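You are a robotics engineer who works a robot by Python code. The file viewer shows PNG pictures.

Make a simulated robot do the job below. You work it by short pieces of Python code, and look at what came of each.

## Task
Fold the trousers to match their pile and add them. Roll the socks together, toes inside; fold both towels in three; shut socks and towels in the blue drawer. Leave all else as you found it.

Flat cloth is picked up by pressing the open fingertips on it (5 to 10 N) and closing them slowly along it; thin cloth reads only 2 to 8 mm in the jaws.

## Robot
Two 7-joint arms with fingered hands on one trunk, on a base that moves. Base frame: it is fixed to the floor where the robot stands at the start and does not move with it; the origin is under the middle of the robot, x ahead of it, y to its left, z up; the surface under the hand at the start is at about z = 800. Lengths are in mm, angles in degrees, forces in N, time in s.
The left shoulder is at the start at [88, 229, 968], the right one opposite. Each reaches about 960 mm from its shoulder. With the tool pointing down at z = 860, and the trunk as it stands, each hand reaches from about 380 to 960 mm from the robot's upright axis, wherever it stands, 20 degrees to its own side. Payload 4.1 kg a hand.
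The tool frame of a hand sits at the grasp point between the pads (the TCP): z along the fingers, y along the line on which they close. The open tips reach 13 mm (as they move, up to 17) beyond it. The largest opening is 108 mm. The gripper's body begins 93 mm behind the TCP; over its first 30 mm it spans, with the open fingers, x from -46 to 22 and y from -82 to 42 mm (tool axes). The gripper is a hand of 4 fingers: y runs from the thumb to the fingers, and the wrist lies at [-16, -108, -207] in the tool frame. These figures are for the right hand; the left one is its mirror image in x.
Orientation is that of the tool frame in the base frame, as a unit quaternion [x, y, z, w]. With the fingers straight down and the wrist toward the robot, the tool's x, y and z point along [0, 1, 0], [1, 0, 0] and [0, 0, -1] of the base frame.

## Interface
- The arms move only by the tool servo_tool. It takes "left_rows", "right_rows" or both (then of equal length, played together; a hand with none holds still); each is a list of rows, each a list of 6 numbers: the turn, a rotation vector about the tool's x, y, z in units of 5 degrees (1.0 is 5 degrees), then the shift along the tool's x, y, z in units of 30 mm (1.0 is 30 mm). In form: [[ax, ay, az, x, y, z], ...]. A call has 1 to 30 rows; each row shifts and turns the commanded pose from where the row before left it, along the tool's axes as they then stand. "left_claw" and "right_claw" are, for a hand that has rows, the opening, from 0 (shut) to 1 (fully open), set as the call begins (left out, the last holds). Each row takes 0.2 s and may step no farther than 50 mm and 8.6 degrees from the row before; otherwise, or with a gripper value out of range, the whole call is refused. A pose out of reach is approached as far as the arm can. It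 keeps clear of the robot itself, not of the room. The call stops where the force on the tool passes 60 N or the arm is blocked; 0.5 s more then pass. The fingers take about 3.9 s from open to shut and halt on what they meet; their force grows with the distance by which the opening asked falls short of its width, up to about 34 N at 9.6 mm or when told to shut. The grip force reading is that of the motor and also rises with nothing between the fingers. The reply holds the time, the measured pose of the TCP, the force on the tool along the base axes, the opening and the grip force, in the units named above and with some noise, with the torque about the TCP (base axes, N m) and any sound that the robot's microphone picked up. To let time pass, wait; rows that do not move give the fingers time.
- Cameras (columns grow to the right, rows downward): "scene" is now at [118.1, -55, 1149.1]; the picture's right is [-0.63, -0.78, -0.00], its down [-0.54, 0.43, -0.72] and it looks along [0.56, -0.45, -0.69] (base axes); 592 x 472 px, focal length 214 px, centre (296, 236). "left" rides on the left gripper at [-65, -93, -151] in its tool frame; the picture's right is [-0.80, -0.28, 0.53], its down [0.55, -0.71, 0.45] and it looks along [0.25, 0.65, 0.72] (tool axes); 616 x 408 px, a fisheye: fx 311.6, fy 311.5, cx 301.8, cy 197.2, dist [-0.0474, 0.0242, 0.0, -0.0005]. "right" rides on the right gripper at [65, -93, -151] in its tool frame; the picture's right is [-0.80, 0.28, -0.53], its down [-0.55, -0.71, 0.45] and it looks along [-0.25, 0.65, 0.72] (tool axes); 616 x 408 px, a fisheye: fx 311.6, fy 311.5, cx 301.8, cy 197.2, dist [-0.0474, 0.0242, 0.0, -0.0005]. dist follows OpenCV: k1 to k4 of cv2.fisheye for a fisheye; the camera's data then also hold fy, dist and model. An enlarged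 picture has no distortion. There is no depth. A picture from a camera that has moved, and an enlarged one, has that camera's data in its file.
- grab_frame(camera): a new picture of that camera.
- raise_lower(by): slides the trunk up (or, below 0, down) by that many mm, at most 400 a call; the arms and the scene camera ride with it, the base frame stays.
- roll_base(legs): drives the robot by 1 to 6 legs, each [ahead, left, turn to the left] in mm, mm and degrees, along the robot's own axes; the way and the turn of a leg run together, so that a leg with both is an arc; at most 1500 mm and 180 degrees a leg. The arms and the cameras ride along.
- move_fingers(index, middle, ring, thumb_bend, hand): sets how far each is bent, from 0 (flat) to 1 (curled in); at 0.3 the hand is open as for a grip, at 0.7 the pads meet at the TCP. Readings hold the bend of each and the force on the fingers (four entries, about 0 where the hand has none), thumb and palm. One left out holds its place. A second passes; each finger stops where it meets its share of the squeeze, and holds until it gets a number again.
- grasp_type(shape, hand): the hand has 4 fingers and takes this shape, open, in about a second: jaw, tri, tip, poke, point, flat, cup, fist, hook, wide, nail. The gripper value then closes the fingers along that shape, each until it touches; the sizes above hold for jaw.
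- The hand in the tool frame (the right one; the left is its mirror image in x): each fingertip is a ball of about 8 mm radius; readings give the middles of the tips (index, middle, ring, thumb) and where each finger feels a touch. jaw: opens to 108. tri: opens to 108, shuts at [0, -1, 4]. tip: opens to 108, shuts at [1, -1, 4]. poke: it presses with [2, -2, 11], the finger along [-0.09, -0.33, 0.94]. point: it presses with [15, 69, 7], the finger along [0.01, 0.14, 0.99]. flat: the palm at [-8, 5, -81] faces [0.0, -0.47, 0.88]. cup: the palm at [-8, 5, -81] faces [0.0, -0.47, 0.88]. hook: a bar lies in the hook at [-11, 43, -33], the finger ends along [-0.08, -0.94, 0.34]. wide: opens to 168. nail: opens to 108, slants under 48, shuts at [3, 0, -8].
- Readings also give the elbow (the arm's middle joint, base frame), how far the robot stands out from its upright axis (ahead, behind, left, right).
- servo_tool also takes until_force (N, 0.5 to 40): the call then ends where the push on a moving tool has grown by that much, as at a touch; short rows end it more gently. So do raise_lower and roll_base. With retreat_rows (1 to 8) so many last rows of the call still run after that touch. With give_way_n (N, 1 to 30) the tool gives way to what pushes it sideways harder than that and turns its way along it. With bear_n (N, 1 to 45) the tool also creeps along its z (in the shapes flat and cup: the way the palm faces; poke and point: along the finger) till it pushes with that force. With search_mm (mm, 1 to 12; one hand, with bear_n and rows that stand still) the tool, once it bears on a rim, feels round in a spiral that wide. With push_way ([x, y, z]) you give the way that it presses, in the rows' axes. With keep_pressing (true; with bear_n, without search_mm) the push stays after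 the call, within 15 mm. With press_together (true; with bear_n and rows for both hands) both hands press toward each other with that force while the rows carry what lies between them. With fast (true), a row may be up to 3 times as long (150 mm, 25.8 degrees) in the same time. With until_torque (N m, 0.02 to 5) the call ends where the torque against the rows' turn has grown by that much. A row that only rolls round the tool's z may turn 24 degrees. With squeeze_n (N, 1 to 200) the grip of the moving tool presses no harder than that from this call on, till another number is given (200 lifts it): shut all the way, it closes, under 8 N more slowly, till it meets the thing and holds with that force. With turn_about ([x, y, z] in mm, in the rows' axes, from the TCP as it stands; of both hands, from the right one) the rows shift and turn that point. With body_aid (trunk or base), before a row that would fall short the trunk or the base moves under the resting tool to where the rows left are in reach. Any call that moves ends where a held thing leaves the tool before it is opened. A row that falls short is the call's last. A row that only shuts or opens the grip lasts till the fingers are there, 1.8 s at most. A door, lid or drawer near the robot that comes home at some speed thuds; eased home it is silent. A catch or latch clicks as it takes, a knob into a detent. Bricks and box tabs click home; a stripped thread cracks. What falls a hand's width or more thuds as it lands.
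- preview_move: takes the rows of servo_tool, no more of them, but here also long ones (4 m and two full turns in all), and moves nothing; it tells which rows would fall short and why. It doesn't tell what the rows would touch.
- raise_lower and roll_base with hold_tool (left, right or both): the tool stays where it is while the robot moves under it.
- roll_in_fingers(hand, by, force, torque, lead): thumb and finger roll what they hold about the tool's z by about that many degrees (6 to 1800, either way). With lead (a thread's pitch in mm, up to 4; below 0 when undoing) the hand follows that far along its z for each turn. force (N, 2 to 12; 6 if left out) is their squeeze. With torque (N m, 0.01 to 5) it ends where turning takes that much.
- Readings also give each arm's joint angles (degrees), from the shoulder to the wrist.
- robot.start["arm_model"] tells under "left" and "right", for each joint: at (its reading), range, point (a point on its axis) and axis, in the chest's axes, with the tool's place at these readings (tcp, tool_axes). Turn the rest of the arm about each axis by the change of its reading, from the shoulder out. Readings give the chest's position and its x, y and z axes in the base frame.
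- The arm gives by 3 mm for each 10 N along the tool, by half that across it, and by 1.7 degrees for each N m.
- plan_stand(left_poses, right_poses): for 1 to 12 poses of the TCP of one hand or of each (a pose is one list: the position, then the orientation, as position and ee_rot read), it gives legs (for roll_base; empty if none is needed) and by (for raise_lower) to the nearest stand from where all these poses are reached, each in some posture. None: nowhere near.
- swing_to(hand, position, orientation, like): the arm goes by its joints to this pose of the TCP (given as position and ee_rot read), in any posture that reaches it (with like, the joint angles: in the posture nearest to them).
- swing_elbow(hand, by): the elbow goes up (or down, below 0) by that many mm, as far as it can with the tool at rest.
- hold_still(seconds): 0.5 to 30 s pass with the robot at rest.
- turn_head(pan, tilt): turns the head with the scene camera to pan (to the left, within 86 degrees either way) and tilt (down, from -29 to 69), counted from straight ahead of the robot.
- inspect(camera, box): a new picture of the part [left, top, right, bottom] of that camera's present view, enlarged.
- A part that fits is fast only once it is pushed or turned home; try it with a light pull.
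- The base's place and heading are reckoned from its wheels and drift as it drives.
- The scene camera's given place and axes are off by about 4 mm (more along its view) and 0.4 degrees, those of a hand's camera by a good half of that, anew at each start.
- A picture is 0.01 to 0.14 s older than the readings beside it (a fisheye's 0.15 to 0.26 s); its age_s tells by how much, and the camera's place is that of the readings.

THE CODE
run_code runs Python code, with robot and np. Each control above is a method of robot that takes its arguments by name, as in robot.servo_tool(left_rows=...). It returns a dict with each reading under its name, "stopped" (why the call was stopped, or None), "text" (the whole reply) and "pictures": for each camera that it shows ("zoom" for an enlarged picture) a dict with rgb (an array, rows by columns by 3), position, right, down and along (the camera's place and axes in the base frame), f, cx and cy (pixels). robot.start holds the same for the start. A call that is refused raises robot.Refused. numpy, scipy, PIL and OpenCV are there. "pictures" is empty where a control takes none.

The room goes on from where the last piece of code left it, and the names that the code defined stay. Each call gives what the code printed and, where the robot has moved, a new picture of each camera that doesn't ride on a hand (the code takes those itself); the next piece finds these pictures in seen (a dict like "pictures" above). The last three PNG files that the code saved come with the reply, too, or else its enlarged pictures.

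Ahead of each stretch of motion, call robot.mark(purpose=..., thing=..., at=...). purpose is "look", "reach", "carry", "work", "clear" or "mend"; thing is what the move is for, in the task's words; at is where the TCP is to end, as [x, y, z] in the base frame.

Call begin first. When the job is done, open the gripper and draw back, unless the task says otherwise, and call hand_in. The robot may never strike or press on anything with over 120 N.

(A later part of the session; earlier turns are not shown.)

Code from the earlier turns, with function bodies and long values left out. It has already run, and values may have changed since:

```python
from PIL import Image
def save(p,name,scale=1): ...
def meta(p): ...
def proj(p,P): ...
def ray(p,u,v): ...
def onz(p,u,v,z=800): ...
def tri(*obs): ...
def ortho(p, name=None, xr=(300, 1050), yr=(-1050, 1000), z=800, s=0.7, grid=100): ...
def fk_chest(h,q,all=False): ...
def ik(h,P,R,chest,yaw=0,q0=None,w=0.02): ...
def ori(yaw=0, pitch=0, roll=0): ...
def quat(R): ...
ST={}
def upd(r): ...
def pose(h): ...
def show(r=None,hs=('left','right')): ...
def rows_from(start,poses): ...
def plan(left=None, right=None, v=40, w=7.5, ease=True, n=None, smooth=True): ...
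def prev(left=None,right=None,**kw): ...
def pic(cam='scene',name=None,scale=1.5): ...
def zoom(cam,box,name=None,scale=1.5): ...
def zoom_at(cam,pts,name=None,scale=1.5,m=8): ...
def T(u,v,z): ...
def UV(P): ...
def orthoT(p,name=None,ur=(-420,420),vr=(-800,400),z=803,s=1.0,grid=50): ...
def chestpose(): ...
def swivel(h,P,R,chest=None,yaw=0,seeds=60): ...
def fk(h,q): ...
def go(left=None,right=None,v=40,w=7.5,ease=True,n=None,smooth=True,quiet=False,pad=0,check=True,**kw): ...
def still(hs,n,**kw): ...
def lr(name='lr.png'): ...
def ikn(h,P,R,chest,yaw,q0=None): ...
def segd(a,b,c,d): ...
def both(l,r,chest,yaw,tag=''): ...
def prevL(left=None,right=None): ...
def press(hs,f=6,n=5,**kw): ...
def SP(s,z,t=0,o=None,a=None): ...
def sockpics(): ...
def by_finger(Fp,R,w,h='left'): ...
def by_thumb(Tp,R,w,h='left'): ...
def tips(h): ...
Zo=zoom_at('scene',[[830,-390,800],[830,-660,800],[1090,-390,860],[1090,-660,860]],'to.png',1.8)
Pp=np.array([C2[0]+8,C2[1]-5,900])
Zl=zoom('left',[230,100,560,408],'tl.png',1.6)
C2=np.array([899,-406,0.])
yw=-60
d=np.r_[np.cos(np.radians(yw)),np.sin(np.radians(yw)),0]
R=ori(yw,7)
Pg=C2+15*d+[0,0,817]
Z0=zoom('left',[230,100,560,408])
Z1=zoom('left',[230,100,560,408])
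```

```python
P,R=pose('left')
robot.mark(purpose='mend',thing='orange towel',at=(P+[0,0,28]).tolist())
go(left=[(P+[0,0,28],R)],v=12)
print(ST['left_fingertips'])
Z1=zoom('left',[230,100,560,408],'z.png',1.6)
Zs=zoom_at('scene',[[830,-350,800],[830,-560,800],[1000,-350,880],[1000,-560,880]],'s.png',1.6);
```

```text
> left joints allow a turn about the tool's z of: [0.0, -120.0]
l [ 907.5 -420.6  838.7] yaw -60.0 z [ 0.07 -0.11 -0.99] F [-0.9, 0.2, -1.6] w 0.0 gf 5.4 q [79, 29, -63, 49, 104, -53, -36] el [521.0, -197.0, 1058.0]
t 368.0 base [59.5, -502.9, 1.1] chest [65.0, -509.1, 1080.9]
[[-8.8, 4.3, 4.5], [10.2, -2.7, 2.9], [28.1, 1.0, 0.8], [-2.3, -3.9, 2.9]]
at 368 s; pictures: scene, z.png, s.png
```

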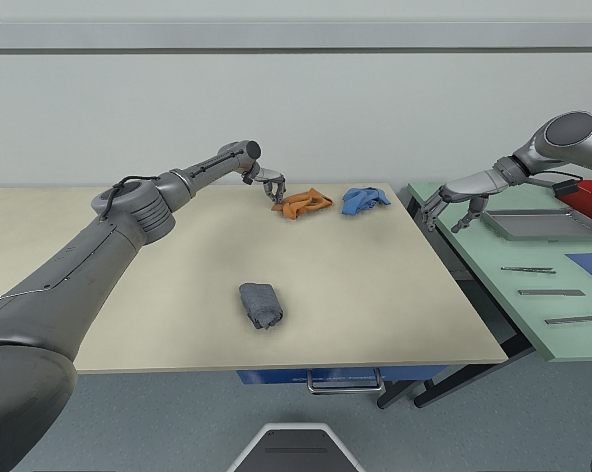

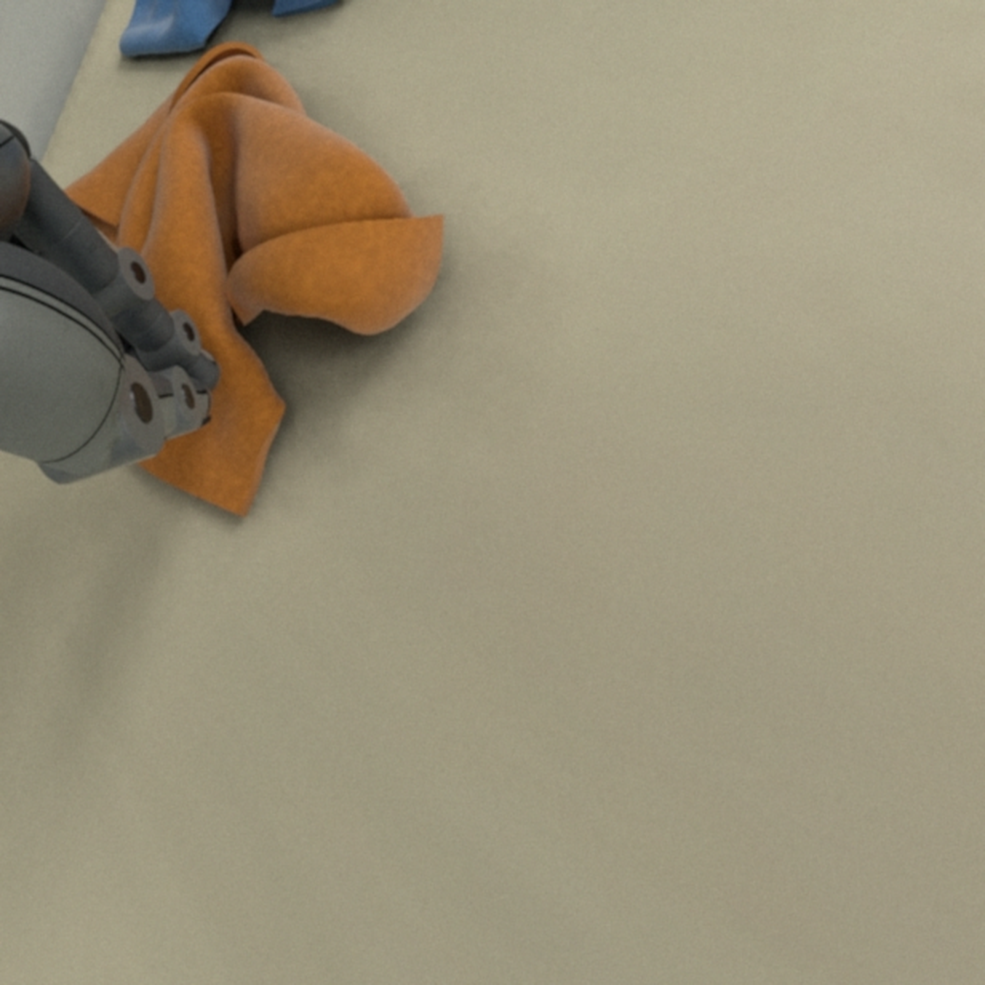

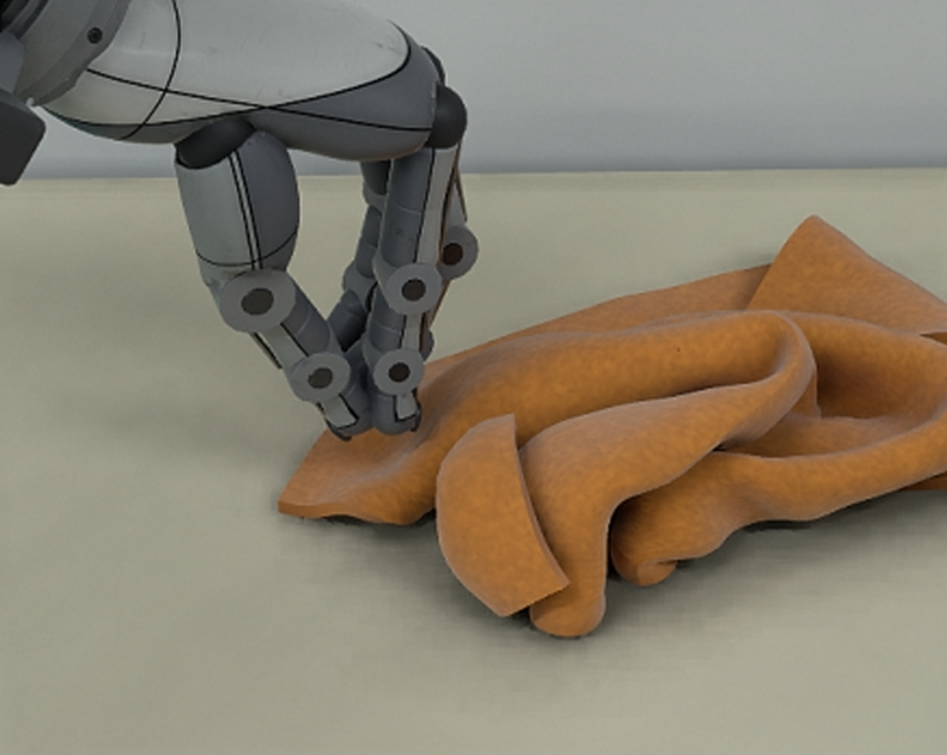

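```python
C2,e=tri((Z1,243/1.6,516/1.6),(Zs,279/1.6,507/1.6)); print(C2,e)
for uv in [(285,405),(138,464)]: print(uv,onz(Z1,uv[0]/1.6,uv[1]/1.6,806).round())
yw=-60; d=np.r_[np.cos(np.radians(yw)),np.sin(np.radians(yw)),0]
R=ori(yw,6); Pg=np.r_[C2[:2],818]+37*d-3*R[:,0]
robot.mark(purpose='mend',thing='orange towel',at=Pg.tolist())
go(left=[(Pg+[0,0,20],R)],n=6,ease=False,left_claw=.33,quiet=True)
go(left=[(Pg,R)],v=10,quiet=True)
press(['left'],7,n=4); print(ST['left_finger forces'],tips('left'))
Z0=zoom('left',[230,100,560,408],'z.png',1.6)
zoom_at('scene',[[830,-350,800],[830,-500,800],[960,-350,880],[960,-500,880]],'s.png',1.6);
```

```text
[ 893.66299027 -390.6661038   803.95509632] [0.8843185908941843, 0.8843185908940527]
(285, 405) [ 881. -428.  806.]
(138, 464) [ 941. -405.  806.]
  > left joints allow a turn about the tool's z of: [0.0, -120.0]
l [ 909.8 -424.8  816.6] yaw -59.7 z [ 0.05 -0.08 -1.  ] F [-0.8, -0.1, 6.4] w 38.2 gf 7.9 q [79, 26, -63, 43, 103, -54, -38] el [524.0, -219.0, 1049.0]
t 372.3 base [59.5, -502.9, 1.1] chest [63.7, -509.2, 1081.0]
[0.0, 0.0, 0.1, 0.0, 0.0, 0.0] [[ 915.2 -451.6  814.1]
 [ 930.7 -441.2  815. ]
 [ 946.  -432.8  819.1]
 [ 899.  -401.3  811.1]]
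at 373 s; pictures: scene, z.png, s.png
```

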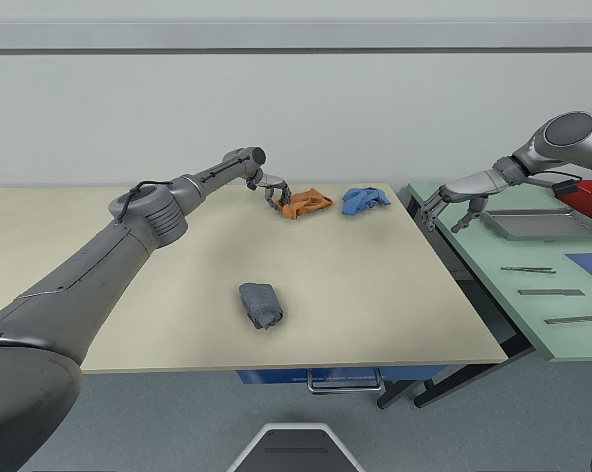

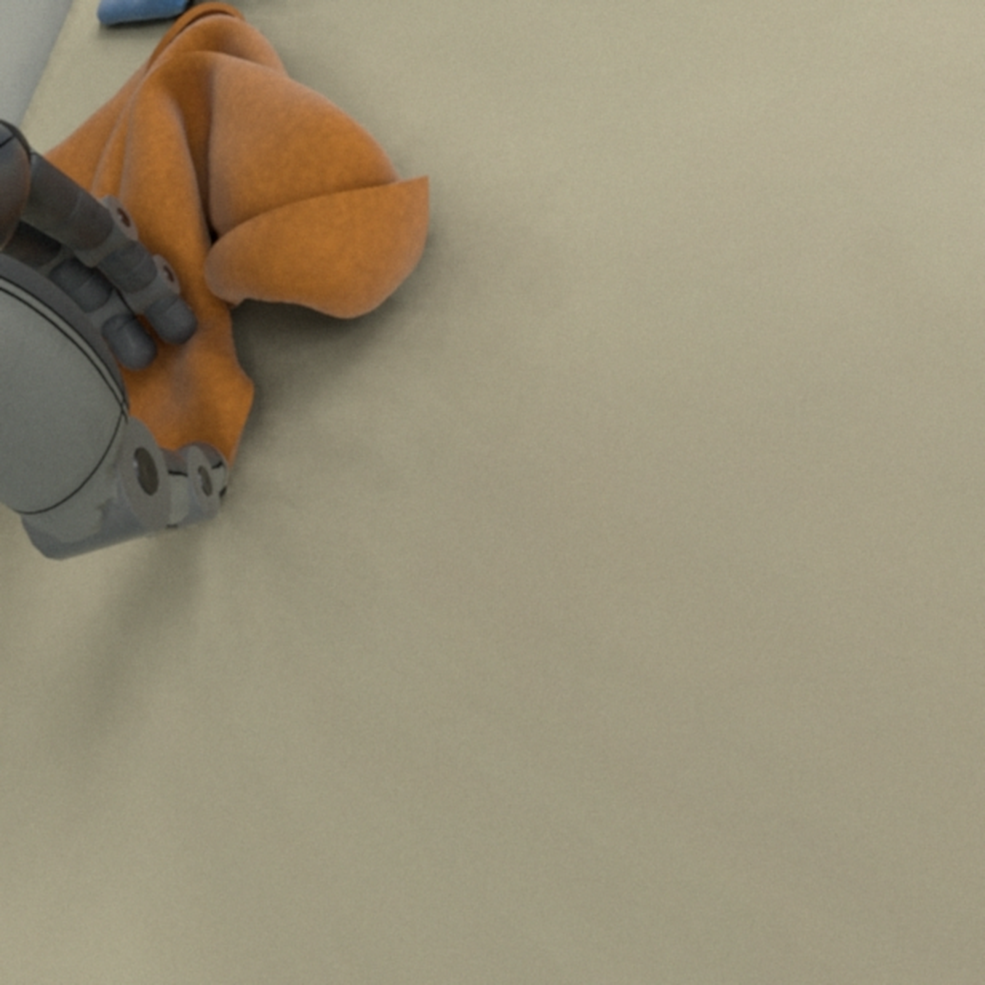

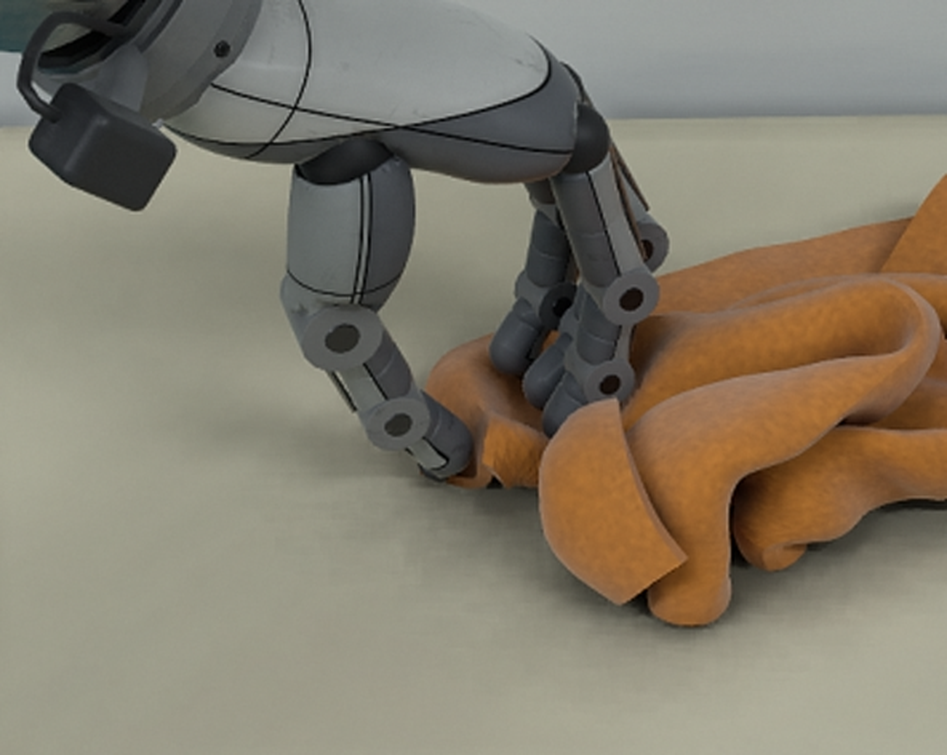

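```python
robot.mark(purpose='reach',thing='orange towel',at=pose('left')[0].tolist())
still(['left'],9,bear_n=7,left_claw=0,squeeze_n=16)
P,R=pose('left')
robot.mark(purpose='carry',thing='orange towel',at=[880,-390,880])
go(left=[(P+[-5,5,25],R),([880,-390,880],R)],v=20)
print(ST['left_fingertips'])
Z1=zoom('left',[230,100,560,408],'z.png',1.6)
Zs=zoom_at('scene',[[830,-330,800],[830,-660,800],[1000,-330,940],[1000,-660,880]],'s.png',1.8);
```

```text
> left joints allow a turn about the tool's z of: [0.0, -120.0]
l [ 910.9 -425.7  815.3] yaw -59.7 z [ 0.06 -0.09 -0.99] F [2.6, -1.8, 8.7] w 8.2 gf 15.7 q [78, 26, -62, 43, 103, -53, -39] el [523.0, -219.0, 1047.0]
t 375.5 base [59.5, -502.9, 1.1] chest [63.7, -509.4, 1081.0]
    left finger forces [0.0, 0.0, 0.1, 0.1, 0.0, 0.0] tips [[-8.8, 9.8, 4.0], [9.2, 11.2, 4.0], [27.8, 6.0, 0.2], [-0.6, -8.0, 1.0]]
  > left joints allow a turn about the tool's z of: [20.0, -140.0]
l [ 878.5 -389.9  875.3] yaw -59.6 z [ 0.06 -0.08 -1.  ] F [-0.5, -0.9, -4.0] w 8.0 gf 16.5 q [78, 39, -63, 65, 100, -54, -26] el [505.0, -136.0, 1073.0]
t 377.2 base [59.5, -502.9, 1.1] chest [64.8, -508.8, 1080.9]
[[-8.8, 9.8, 4.0], [10.2, 10.9, 3.1], [27.8, 4.7, 0.3], [-0.6, -9.2, 1.2]]
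at 377 s; pictures: scene, z.png, s.png
```

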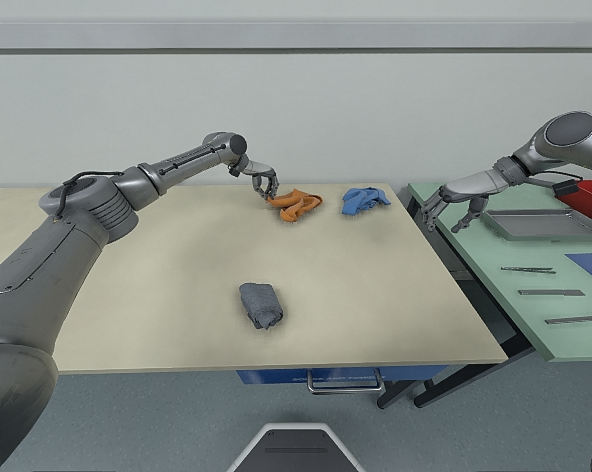

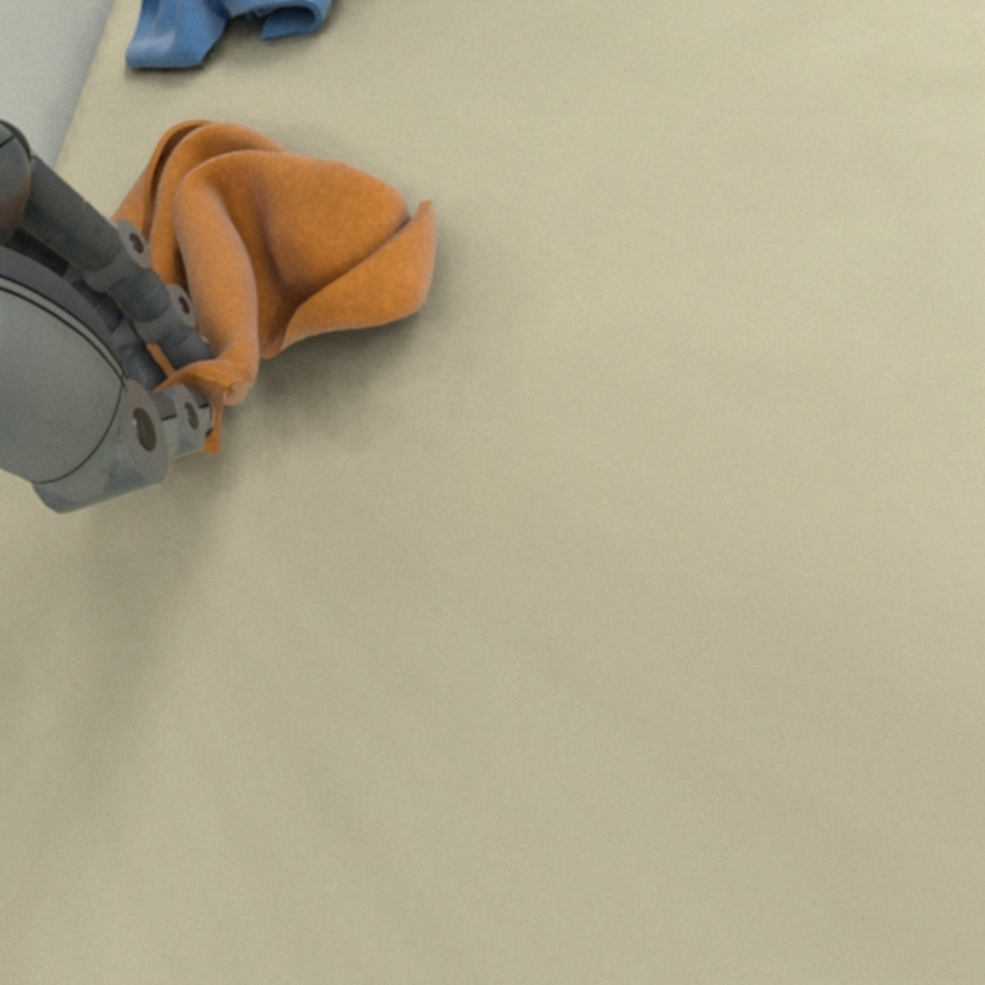

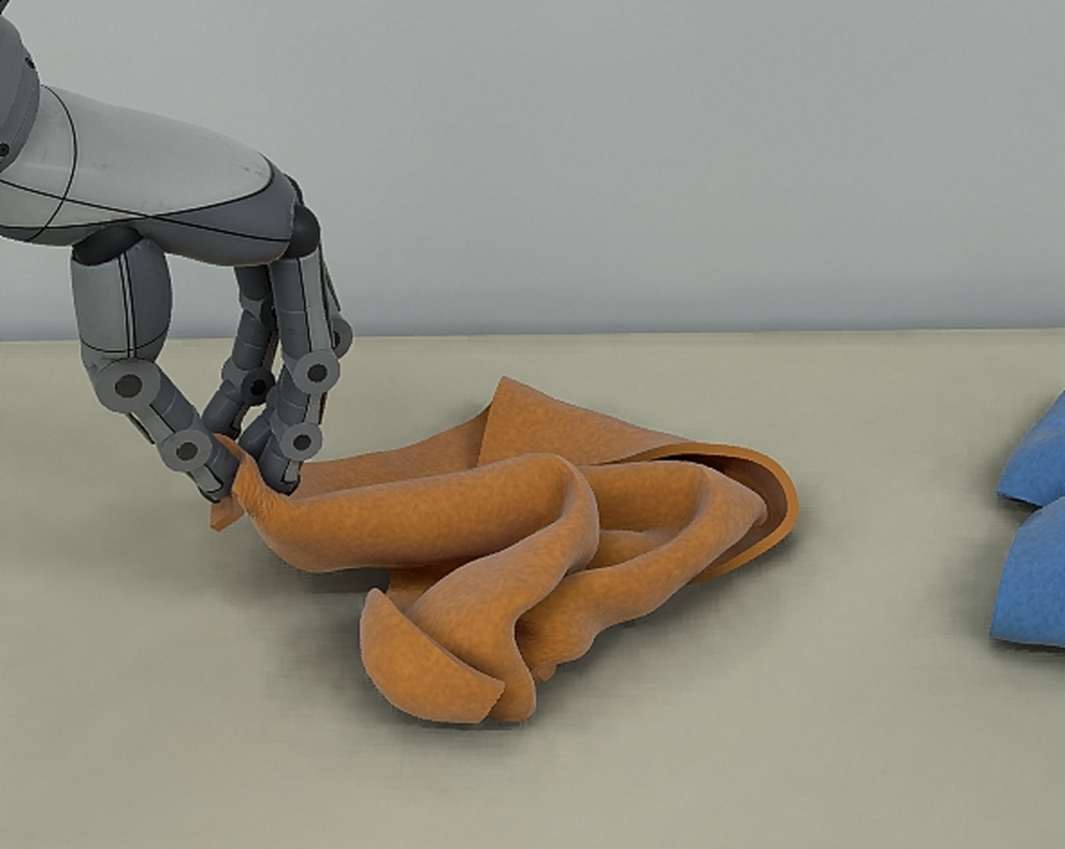

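```python
path=[([850,-390,1000],ori(-55,15)),([790,-390,1150],ori(-45,28)),([720,-400,1270],ori(-40,40))]
print(prevL(left=path))
robot.mark(purpose='carry',thing='orange towel',at=[720,-400,1400])
go(left=path,v=40)
r=robot.raise_lower(by=130); show(r)
p=pic('scene','sc.png',2)
```

```text
every row is in reach
  > left joints allow a turn about the tool's z of: [190.0, -140.0]
l [ 720.7 -397.4 1270.7] yaw -40.2 z [ 0.49 -0.41 -0.77] F [-0.2, -1.2, -2.9] w 4.8 gf 15.6 q [90, 71, -53, 116, 70, -42, 44] el [386.0, 8.0, 1210.0]
t 380.4 base [59.5, -502.9, 1.1] chest [64.1, -508.3, 1080.8]
l [ 721.3 -397.8 1399.7] yaw -40.3 z [ 0.49 -0.42 -0.77] F [-0.3, -1.2, -2.0] w 4.8 gf 15.7 q [91, 71, -54, 116, 70, -41, 45] el [385.0, 8.0, 1338.0]
r [ 622.7 -867.6 1078.9] yaw 77.1 z [-0.  0. -1.] F [-1.0, -0.5, -1.7] w 37.6 gf 0.0 q [54, 88, -40, 109, 124, -71, -43] el [290.0, -1098.0, 1261.0]
t 382.6 base [59.5, -502.9, 1.1] chest [64.8, -508.4, 1208.6]
at 383 s; pictures: scene, sc.png
```

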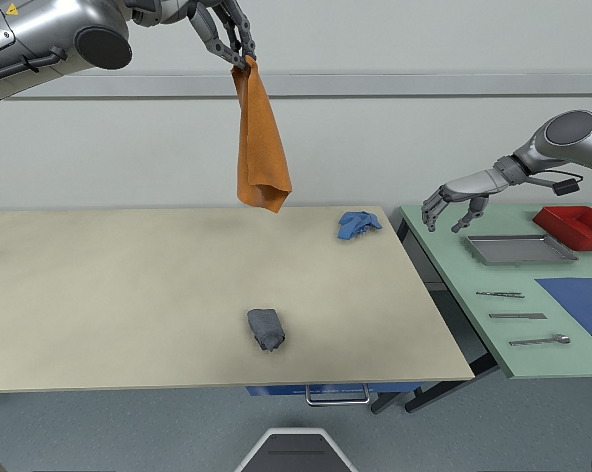

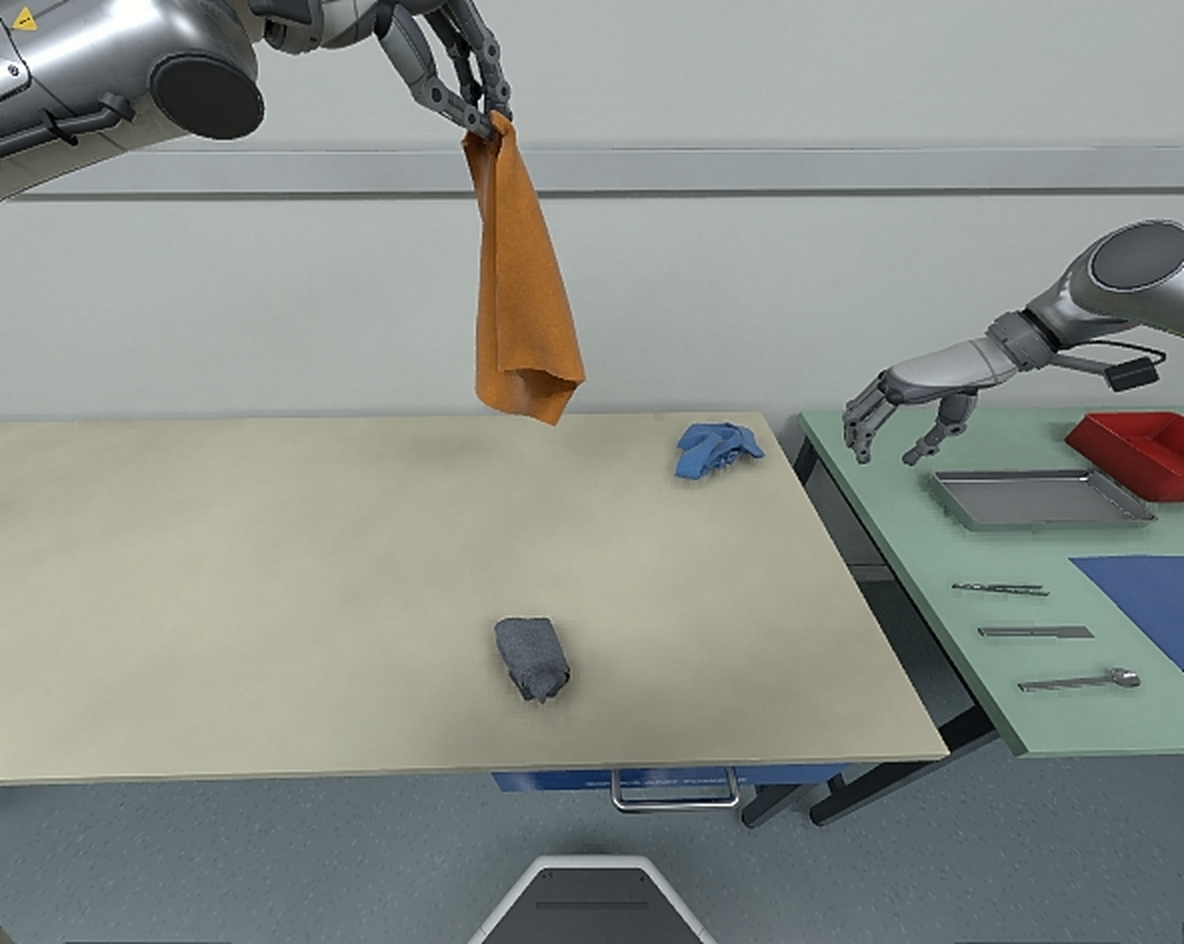

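```python
Zs=zoom('scene',[200,45,330,225],'s.png',1.6)
Zb=zoom('scene',[225,160,305,222],'s2.png',1.6)
a,b=lr()
def onx(p,u,v,x):
    d=ray(p,u,v); d=d[1] if isinstance(d,tuple) else d
    o=np.array(p['position']); return o+d*(x-o[0])/d[0]
for uv in [(499,370),(555,426),(584,380),(476,392)]: print(uv,onx(p,uv[0]/2,uv[1]/2,720).round())
```

```text
(499, 370) [ 720. -368. 1137.]
(555, 426) [ 720. -438. 1045.]
(584, 380) [ 720. -483. 1123.]
(476, 392) [ 720. -330. 1102.]
at 386 s; pictures: s.png, s2.png, lr.png
```

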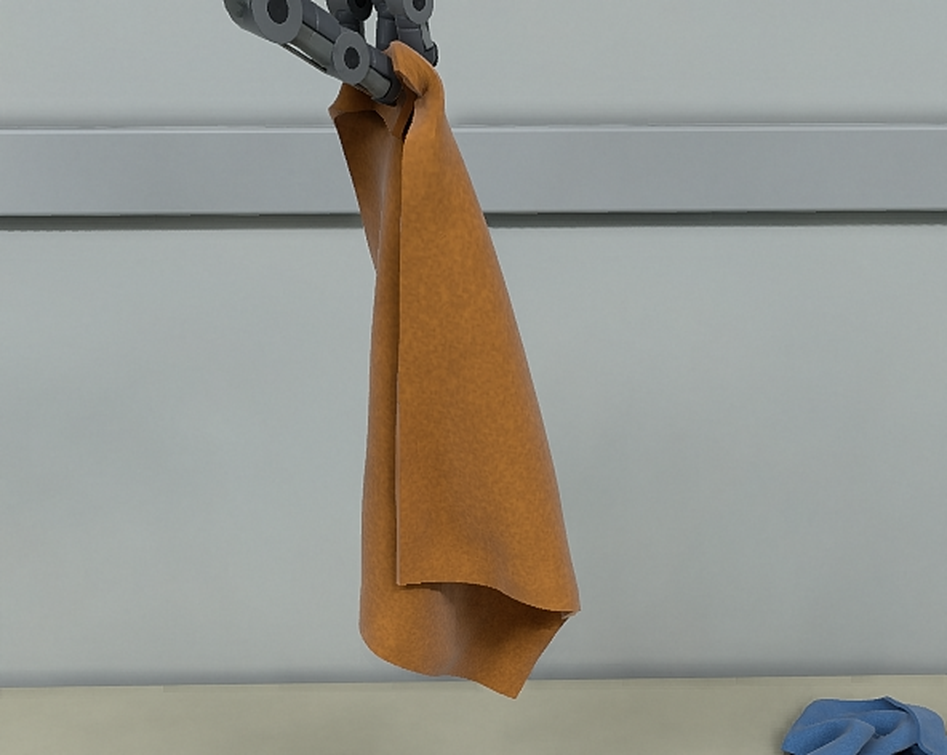

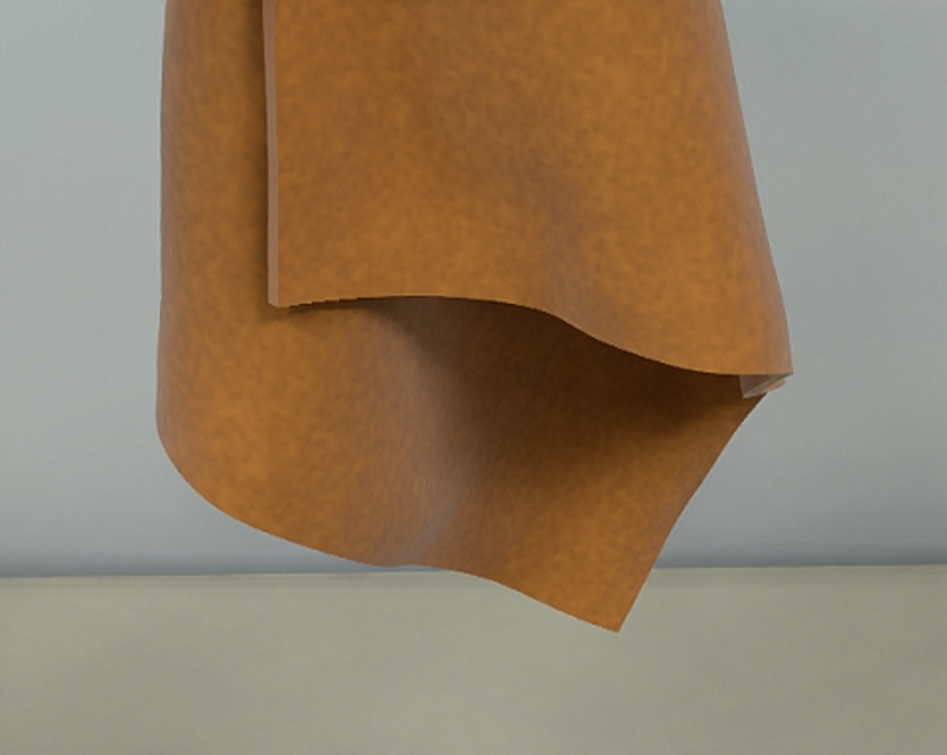

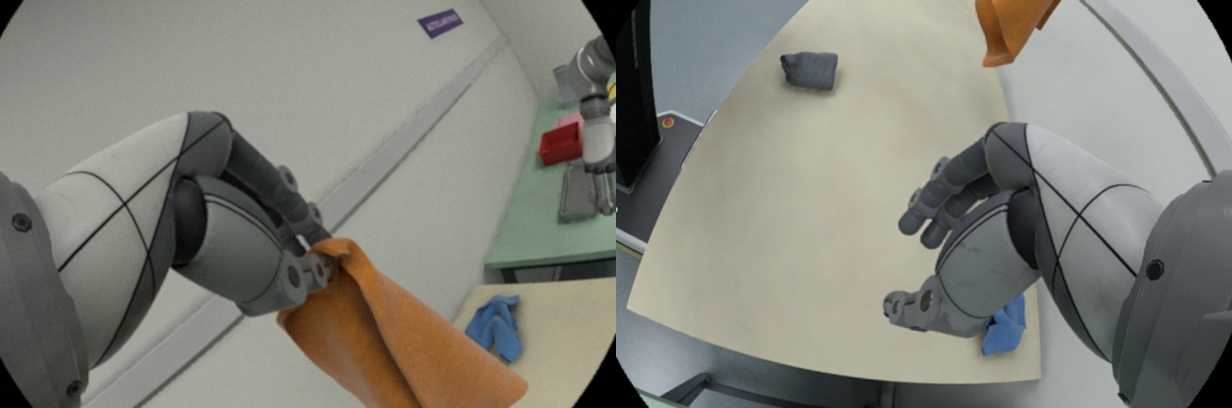

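```python
Zr=zoom('right',[330,0,470,90],'zr.png',1.5)
Zl=zoom('left',[260,220,540,408],'zl.png',1.5)
P,R=pose('left')
for z in (1400,1300,1200,1150,1100,1050):
    print(z,proj(b,np.array([[690,-375,z],[720,-440,z],[720,-483,z]],float)).round().tolist(),proj(a,np.array([[690,-375,z]],float)).round().tolist())
```

```text
1400 [[470.0, -100.0], [499.0, -85.0], [512.0, -82.0]] [[304.0, 291.0]]
1300 [[434.0, -65.0], [459.0, -47.0], [469.0, -42.0]] [[395.0, 395.0]]
1200 [[398.0, -28.0], [418.0, -8.0], [425.0, -1.0]] [[443.0, 445.0]]
1150 [[380.0, -10.0], [399.0, 11.0], [403.0, 20.0]] [[459.0, 460.0]]
1100 [[363.0, 9.0], [380.0, 31.0], [383.0, 41.0]] [[471.0, 472.0]]
1050 [[347.0, 27.0], [362.0, 50.0], [363.0, 61.0]] [[481.0, 482.0]]
at 386 s; pictures: zr.png, zl.png
```

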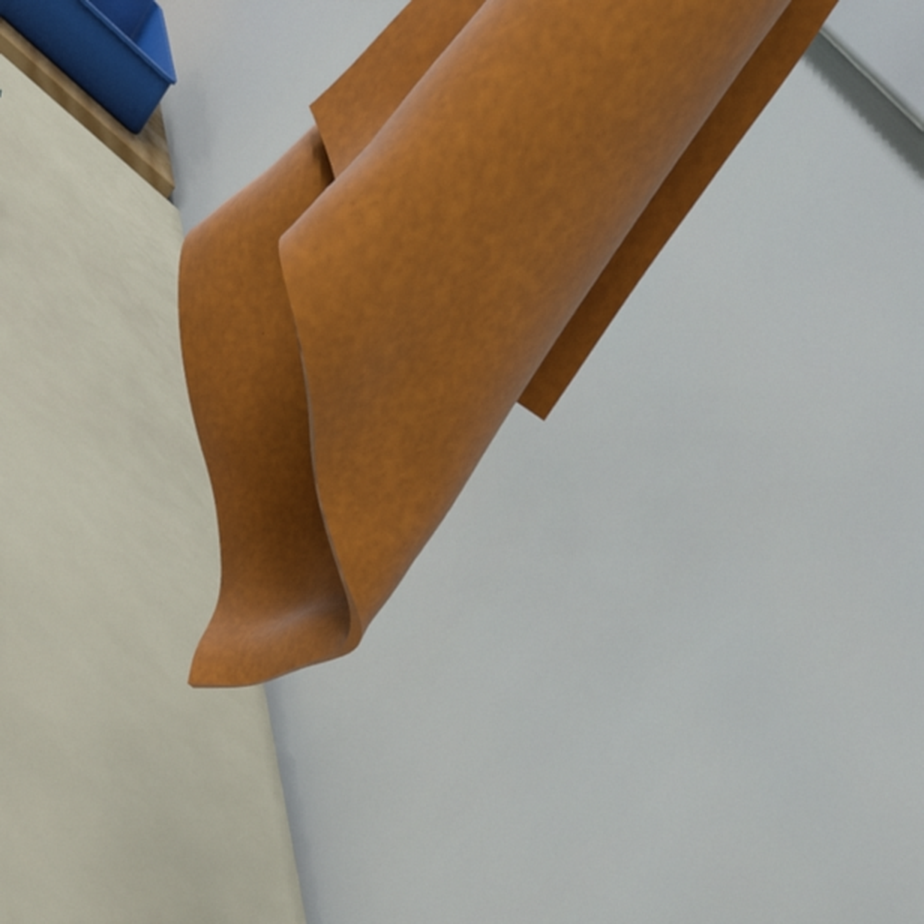

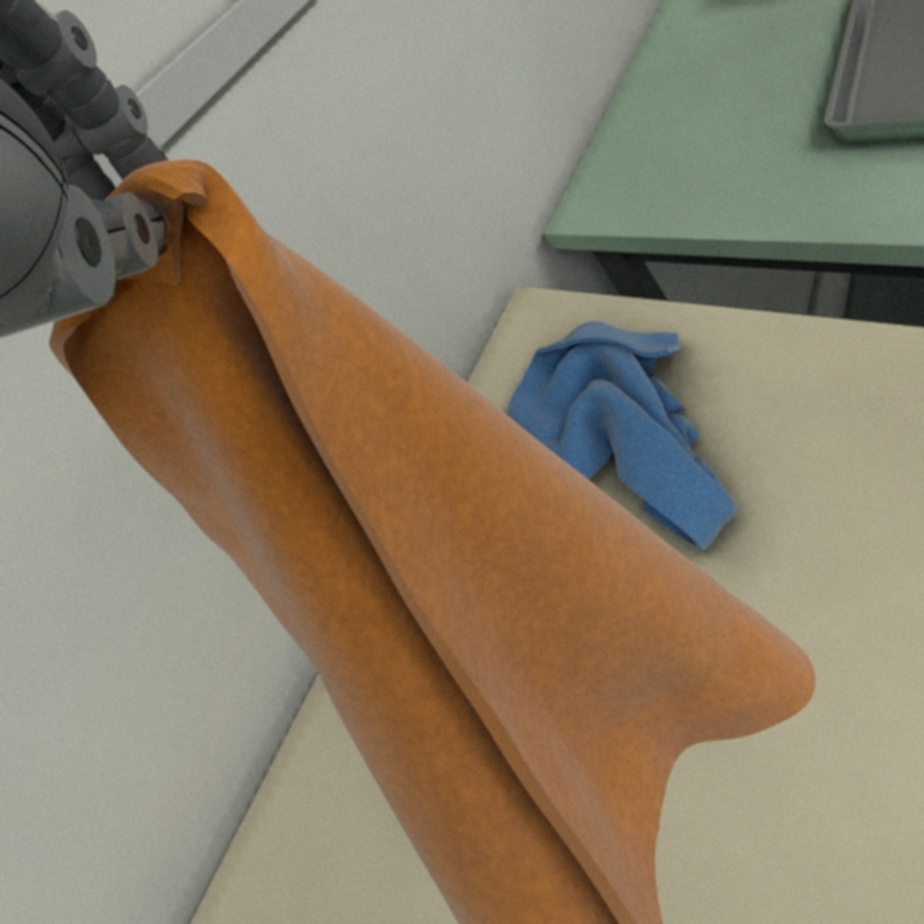

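```python
Cb,e=tri((Zr,310/1.5,106/1.5),(Zb,275/1.6,305/1.6)); print('Cb',Cb.round(),e)
Cd,e=tri((Zr,190/1.5,686/1.5),(Zb,619/1.6,631/1.6)); print('Cd',Cd.round(),e)
print('lobeR near',tri((Zr,281/1.5,243/1.5),(Zb,792/1.6,374/1.6)),tri((Zr,281/1.5,243/1.5),(Zl,815/1.5,685/1.5)))
print('lobe far',tri((Zr,355/1.5,648/1.5),(Zb,765/1.6,392/1.6)))
print('lobeL',tri((Zr,182/1.5,245/1.5),(Zb,158/1.6,425/1.6)))
for z in (1130,1150,1170): print('Ca',z,onz(Zr,544/1.5,420/1.5,z).round())
print(Zr['position'])
```

```text
Cb [ 680. -375. 1159.] [0.6368989254089296, 0.6368989254089888]
Cd [ 752. -433. 1024.] [0.29842841420080274, 0.29842841420093763]
lobeR near (array([ 668.00136124, -484.58630109, 1149.91088424]), [1.5565641991146075, 1.5565641991146975]) (array([ 669.04553831, -469.11122052, 1144.79536733]), [2.6499171055947026, 2.64991710559466])
lobe far (array([ 771.39175175, -472.93724497, 1083.16416116]), [2.4635123078405097, 2.4635123078410754])
lobeL (array([ 685.4357292 , -341.7181105 , 1113.69349961]), [11.333548089998398, 11.333548089998349])
Ca 1130 [ 847. -295. 1130.]
Ca 1150 [ 786. -424. 1150.]
Ca 1170 [ 725. -552. 1170.]
[ 538.6 -944.2 1231.1]
at 386 s; pictures: none, as the robot has not moved
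```

```python
ch=np.array(ST['chest position'])-[0,0,125]
q=np.array(ST['left_joint angles'])
lp=[([745,-420,1235],ori(-80,36)),([760,-430,1195],ori(-108,30)),([690,-345,1100],ori(-112,28)),([615,-250,985],ori(-112,26)),([535,-145,870],ori(-108,24))]
for Pq,Rq in lp:
    q,e,pts,_=ikn('left',Pq,Rq,ch,1.1,q0=q); print(q.round(),round(e,1),pts[3].round(),pts[5].round())
q=np.array(ST['right_joint angles'])
for Pq,Rq in [([660,-600,960],ori(80,0)),([680,-330,900],ori(85,0)),([680,-330,820],ori(85,0))]:
    q,e,pts,_=ikn('right',Pq,Rq,ch,1.1,q0=q); print(q.round(),round(e,1),pts[3].round(),pts[5].round())
```

```text
[ 80.  45. -21.  82. 114. -72. -23.] 0.0 [ 488.  -91. 1120.] [ 725. -211. 1339.]
[  96.   30.  -23.   35.  122. -106.  -58.] 0.0 [ 518. -213. 1196.] [ 836. -247. 1320.]
[  74.   46.  -24.   71.  134. -101.  -53.] 0.0 [ 482.  -79. 1086.] [ 777. -172. 1232.]
[ 53.  59. -21.  90. 138. -98. -61.] 0.0 [ 391.   18. 1018.] [ 700.  -82. 1124.]
[ 29.  72. -17.  98. 139. -94. -77.] 0.0 [ 271.   84. 1000.] [ 607.   24. 1015.]
[ 60.  47. -32. 113.  91. -84.  -9.] 0.0 [ 467. -948. 1008.] [ 657. -709. 1167.]
[ 71.  14. -47.  87.  73. -77.  -8.] 0.0 [ 525. -719.  989.] [ 687. -439. 1107.]
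[ 64.  11. -48.  85.  67. -74. -12.] 0.0 [ 505. -717.  937.] [ 687. -439. 1027.]
at 386 s; pictures: none, as the robot has not moved
```

```python
robot.mark(purpose='work',thing='orange towel',at=[560,-110,875])
r=robot.raise_lower(by=-125); upd(r)
Pr,Rr=pose('right')
go(left=[([738,-418,1240],ori(-75,35)),([750,-430,1200],ori(-102,28))],right=[(Pr+[5,30,0],Rr),(Pr+[10,70,0],Rr)],v=25,w=6,quiet=True)
robot.hold_still(seconds=0.6)
Z0=pic('scene','sc0.png',1.5)
lp=[([715,-372,1140],ori(-104,28)),([650,-262,1020],ori(-104,26)),([560,-110,875],ori(-102,24))]
rp=[(Pr+[15,120,0],Rr),(Pr+[30,220,0],ori(78,0)),([670,-540,960],ori(78,0))]
go(left=lp,right=rp,v=30,w=6,right_claw=.36)
Zs=zoom_at('scene',[[500,-50,800],[500,-500,800],[850,-50,900],[850,-500,850]],'s.png',1.8)
a,b=lr()
```

```text
> left joints allow a turn about the tool's z of: [110.0, -80.0]
  > right joints allow a turn about the tool's z of: [200.0, -170.0]
l [ 561.8 -109.9  874.6] yaw -102.3 z [-0.09 -0.4  -0.91] F [-2.7, -1.4, 0.5] w 4.0 gf 15.7 q [36, 77, -27, 90, 143, -91, -83] el [272.0, 89.0, 1042.0]
r [ 670.2 -540.2  959.6] yaw 78.1 z [-0.   -0.01 -1.  ] F [-2.0, -0.6, -1.8] w 37.6 gf 0.0 q [75, 51, -54, 111, 94, -67, -3] el [486.0, -937.0, 1092.0]
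t 397.1 base [59.5, -502.9, 1.1] chest [64.4, -506.3, 1086.1]
at 397 s; pictures: scene, sc0.png, s.png, lr.png
```

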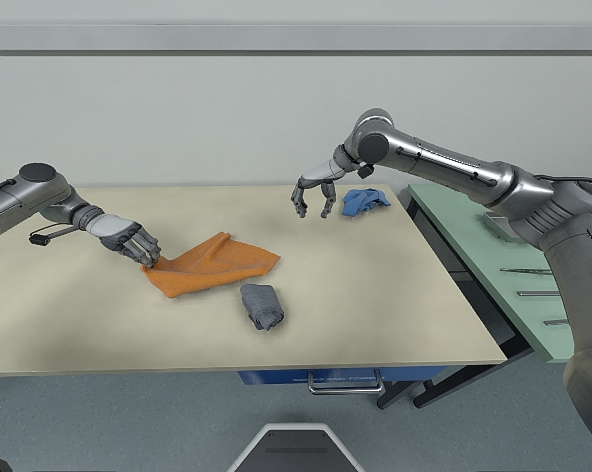

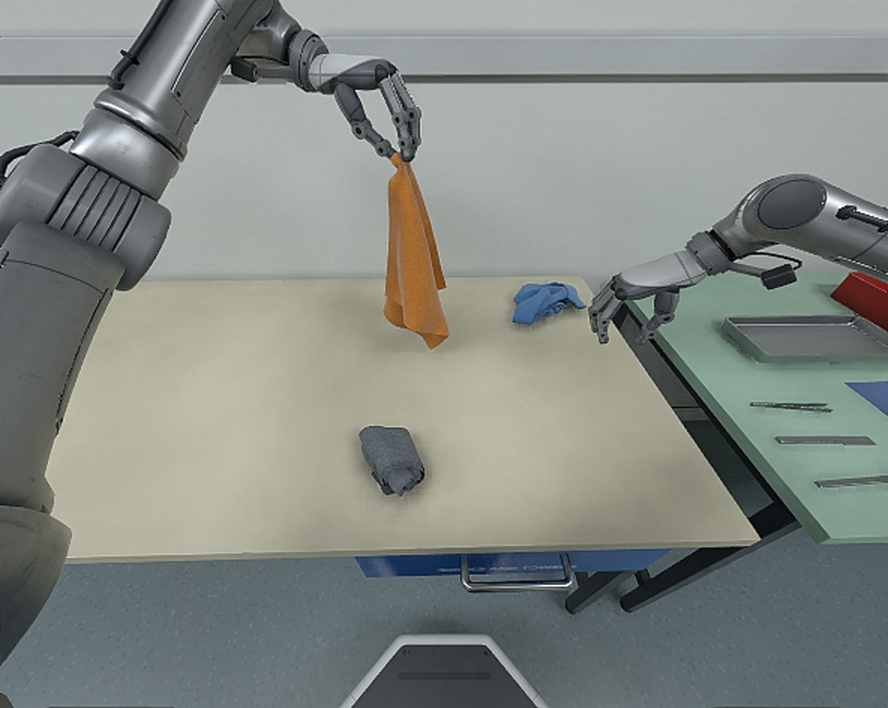

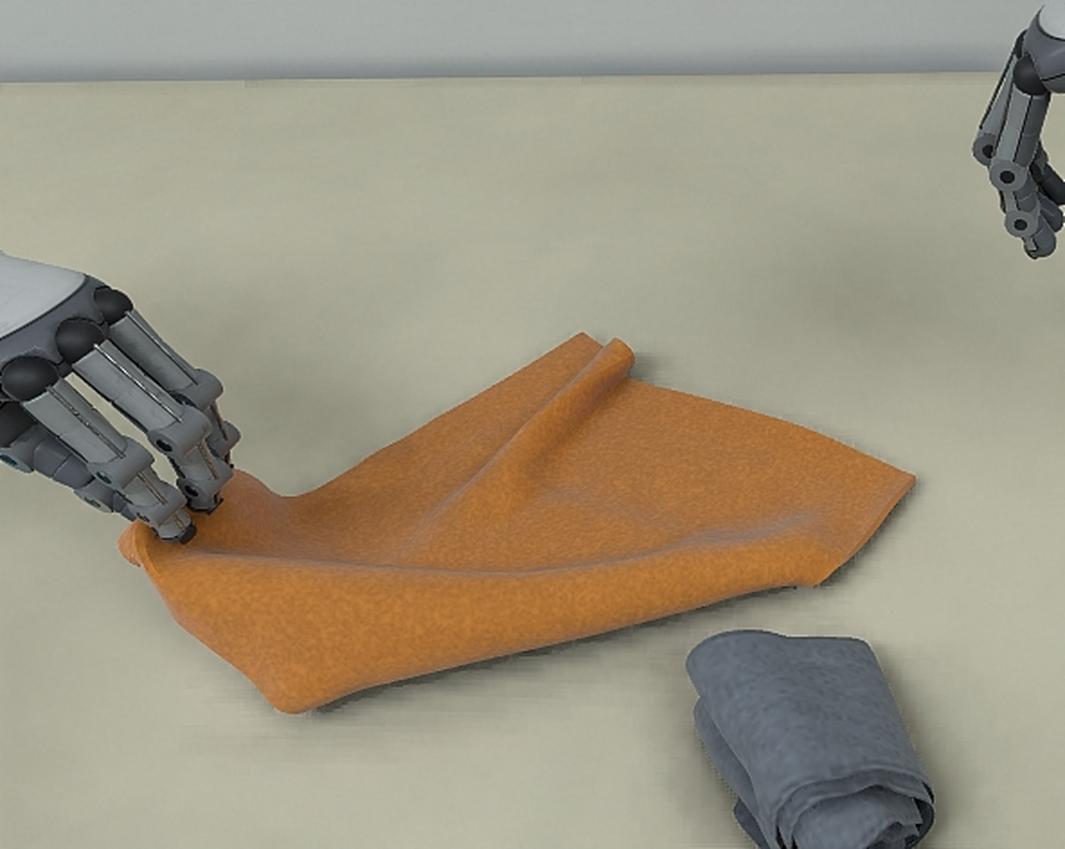

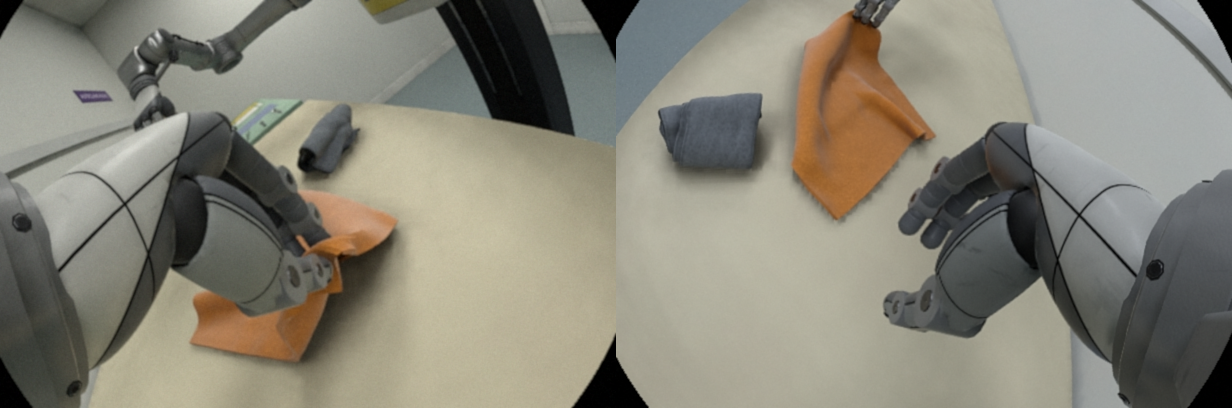

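```python
Zr=zoom('right',[160,0,340,230],'zr.png',1.5)
kw=dict(xr=(450,880),yr=(-500,-50),z=804,s=1.6,grid=50)
Image.fromarray(np.hstack([ortho(Zs,None,**kw),ortho(Zr,None,**kw)])).save('o.png')
for nm,uv in [('Ca',(583,333)),('Cd',(915,477)),('f1',(820,583)),('f2',(290,712)),('r1',(632,378)),('e',(300,495))]: print(nm,onz(Zs,uv[0]/1.8,uv[1]/1.8,804).round())
```

```text
Ca [ 767. -228.  804.]
Cd [ 651. -445.  804.]
f1 [ 578. -402.  804.]
f2 [ 499. -167.  804.]
r1 [ 727. -269.  804.]
e [ 630. -112.  804.]
at 397 s; pictures: zr.png, o.png
```

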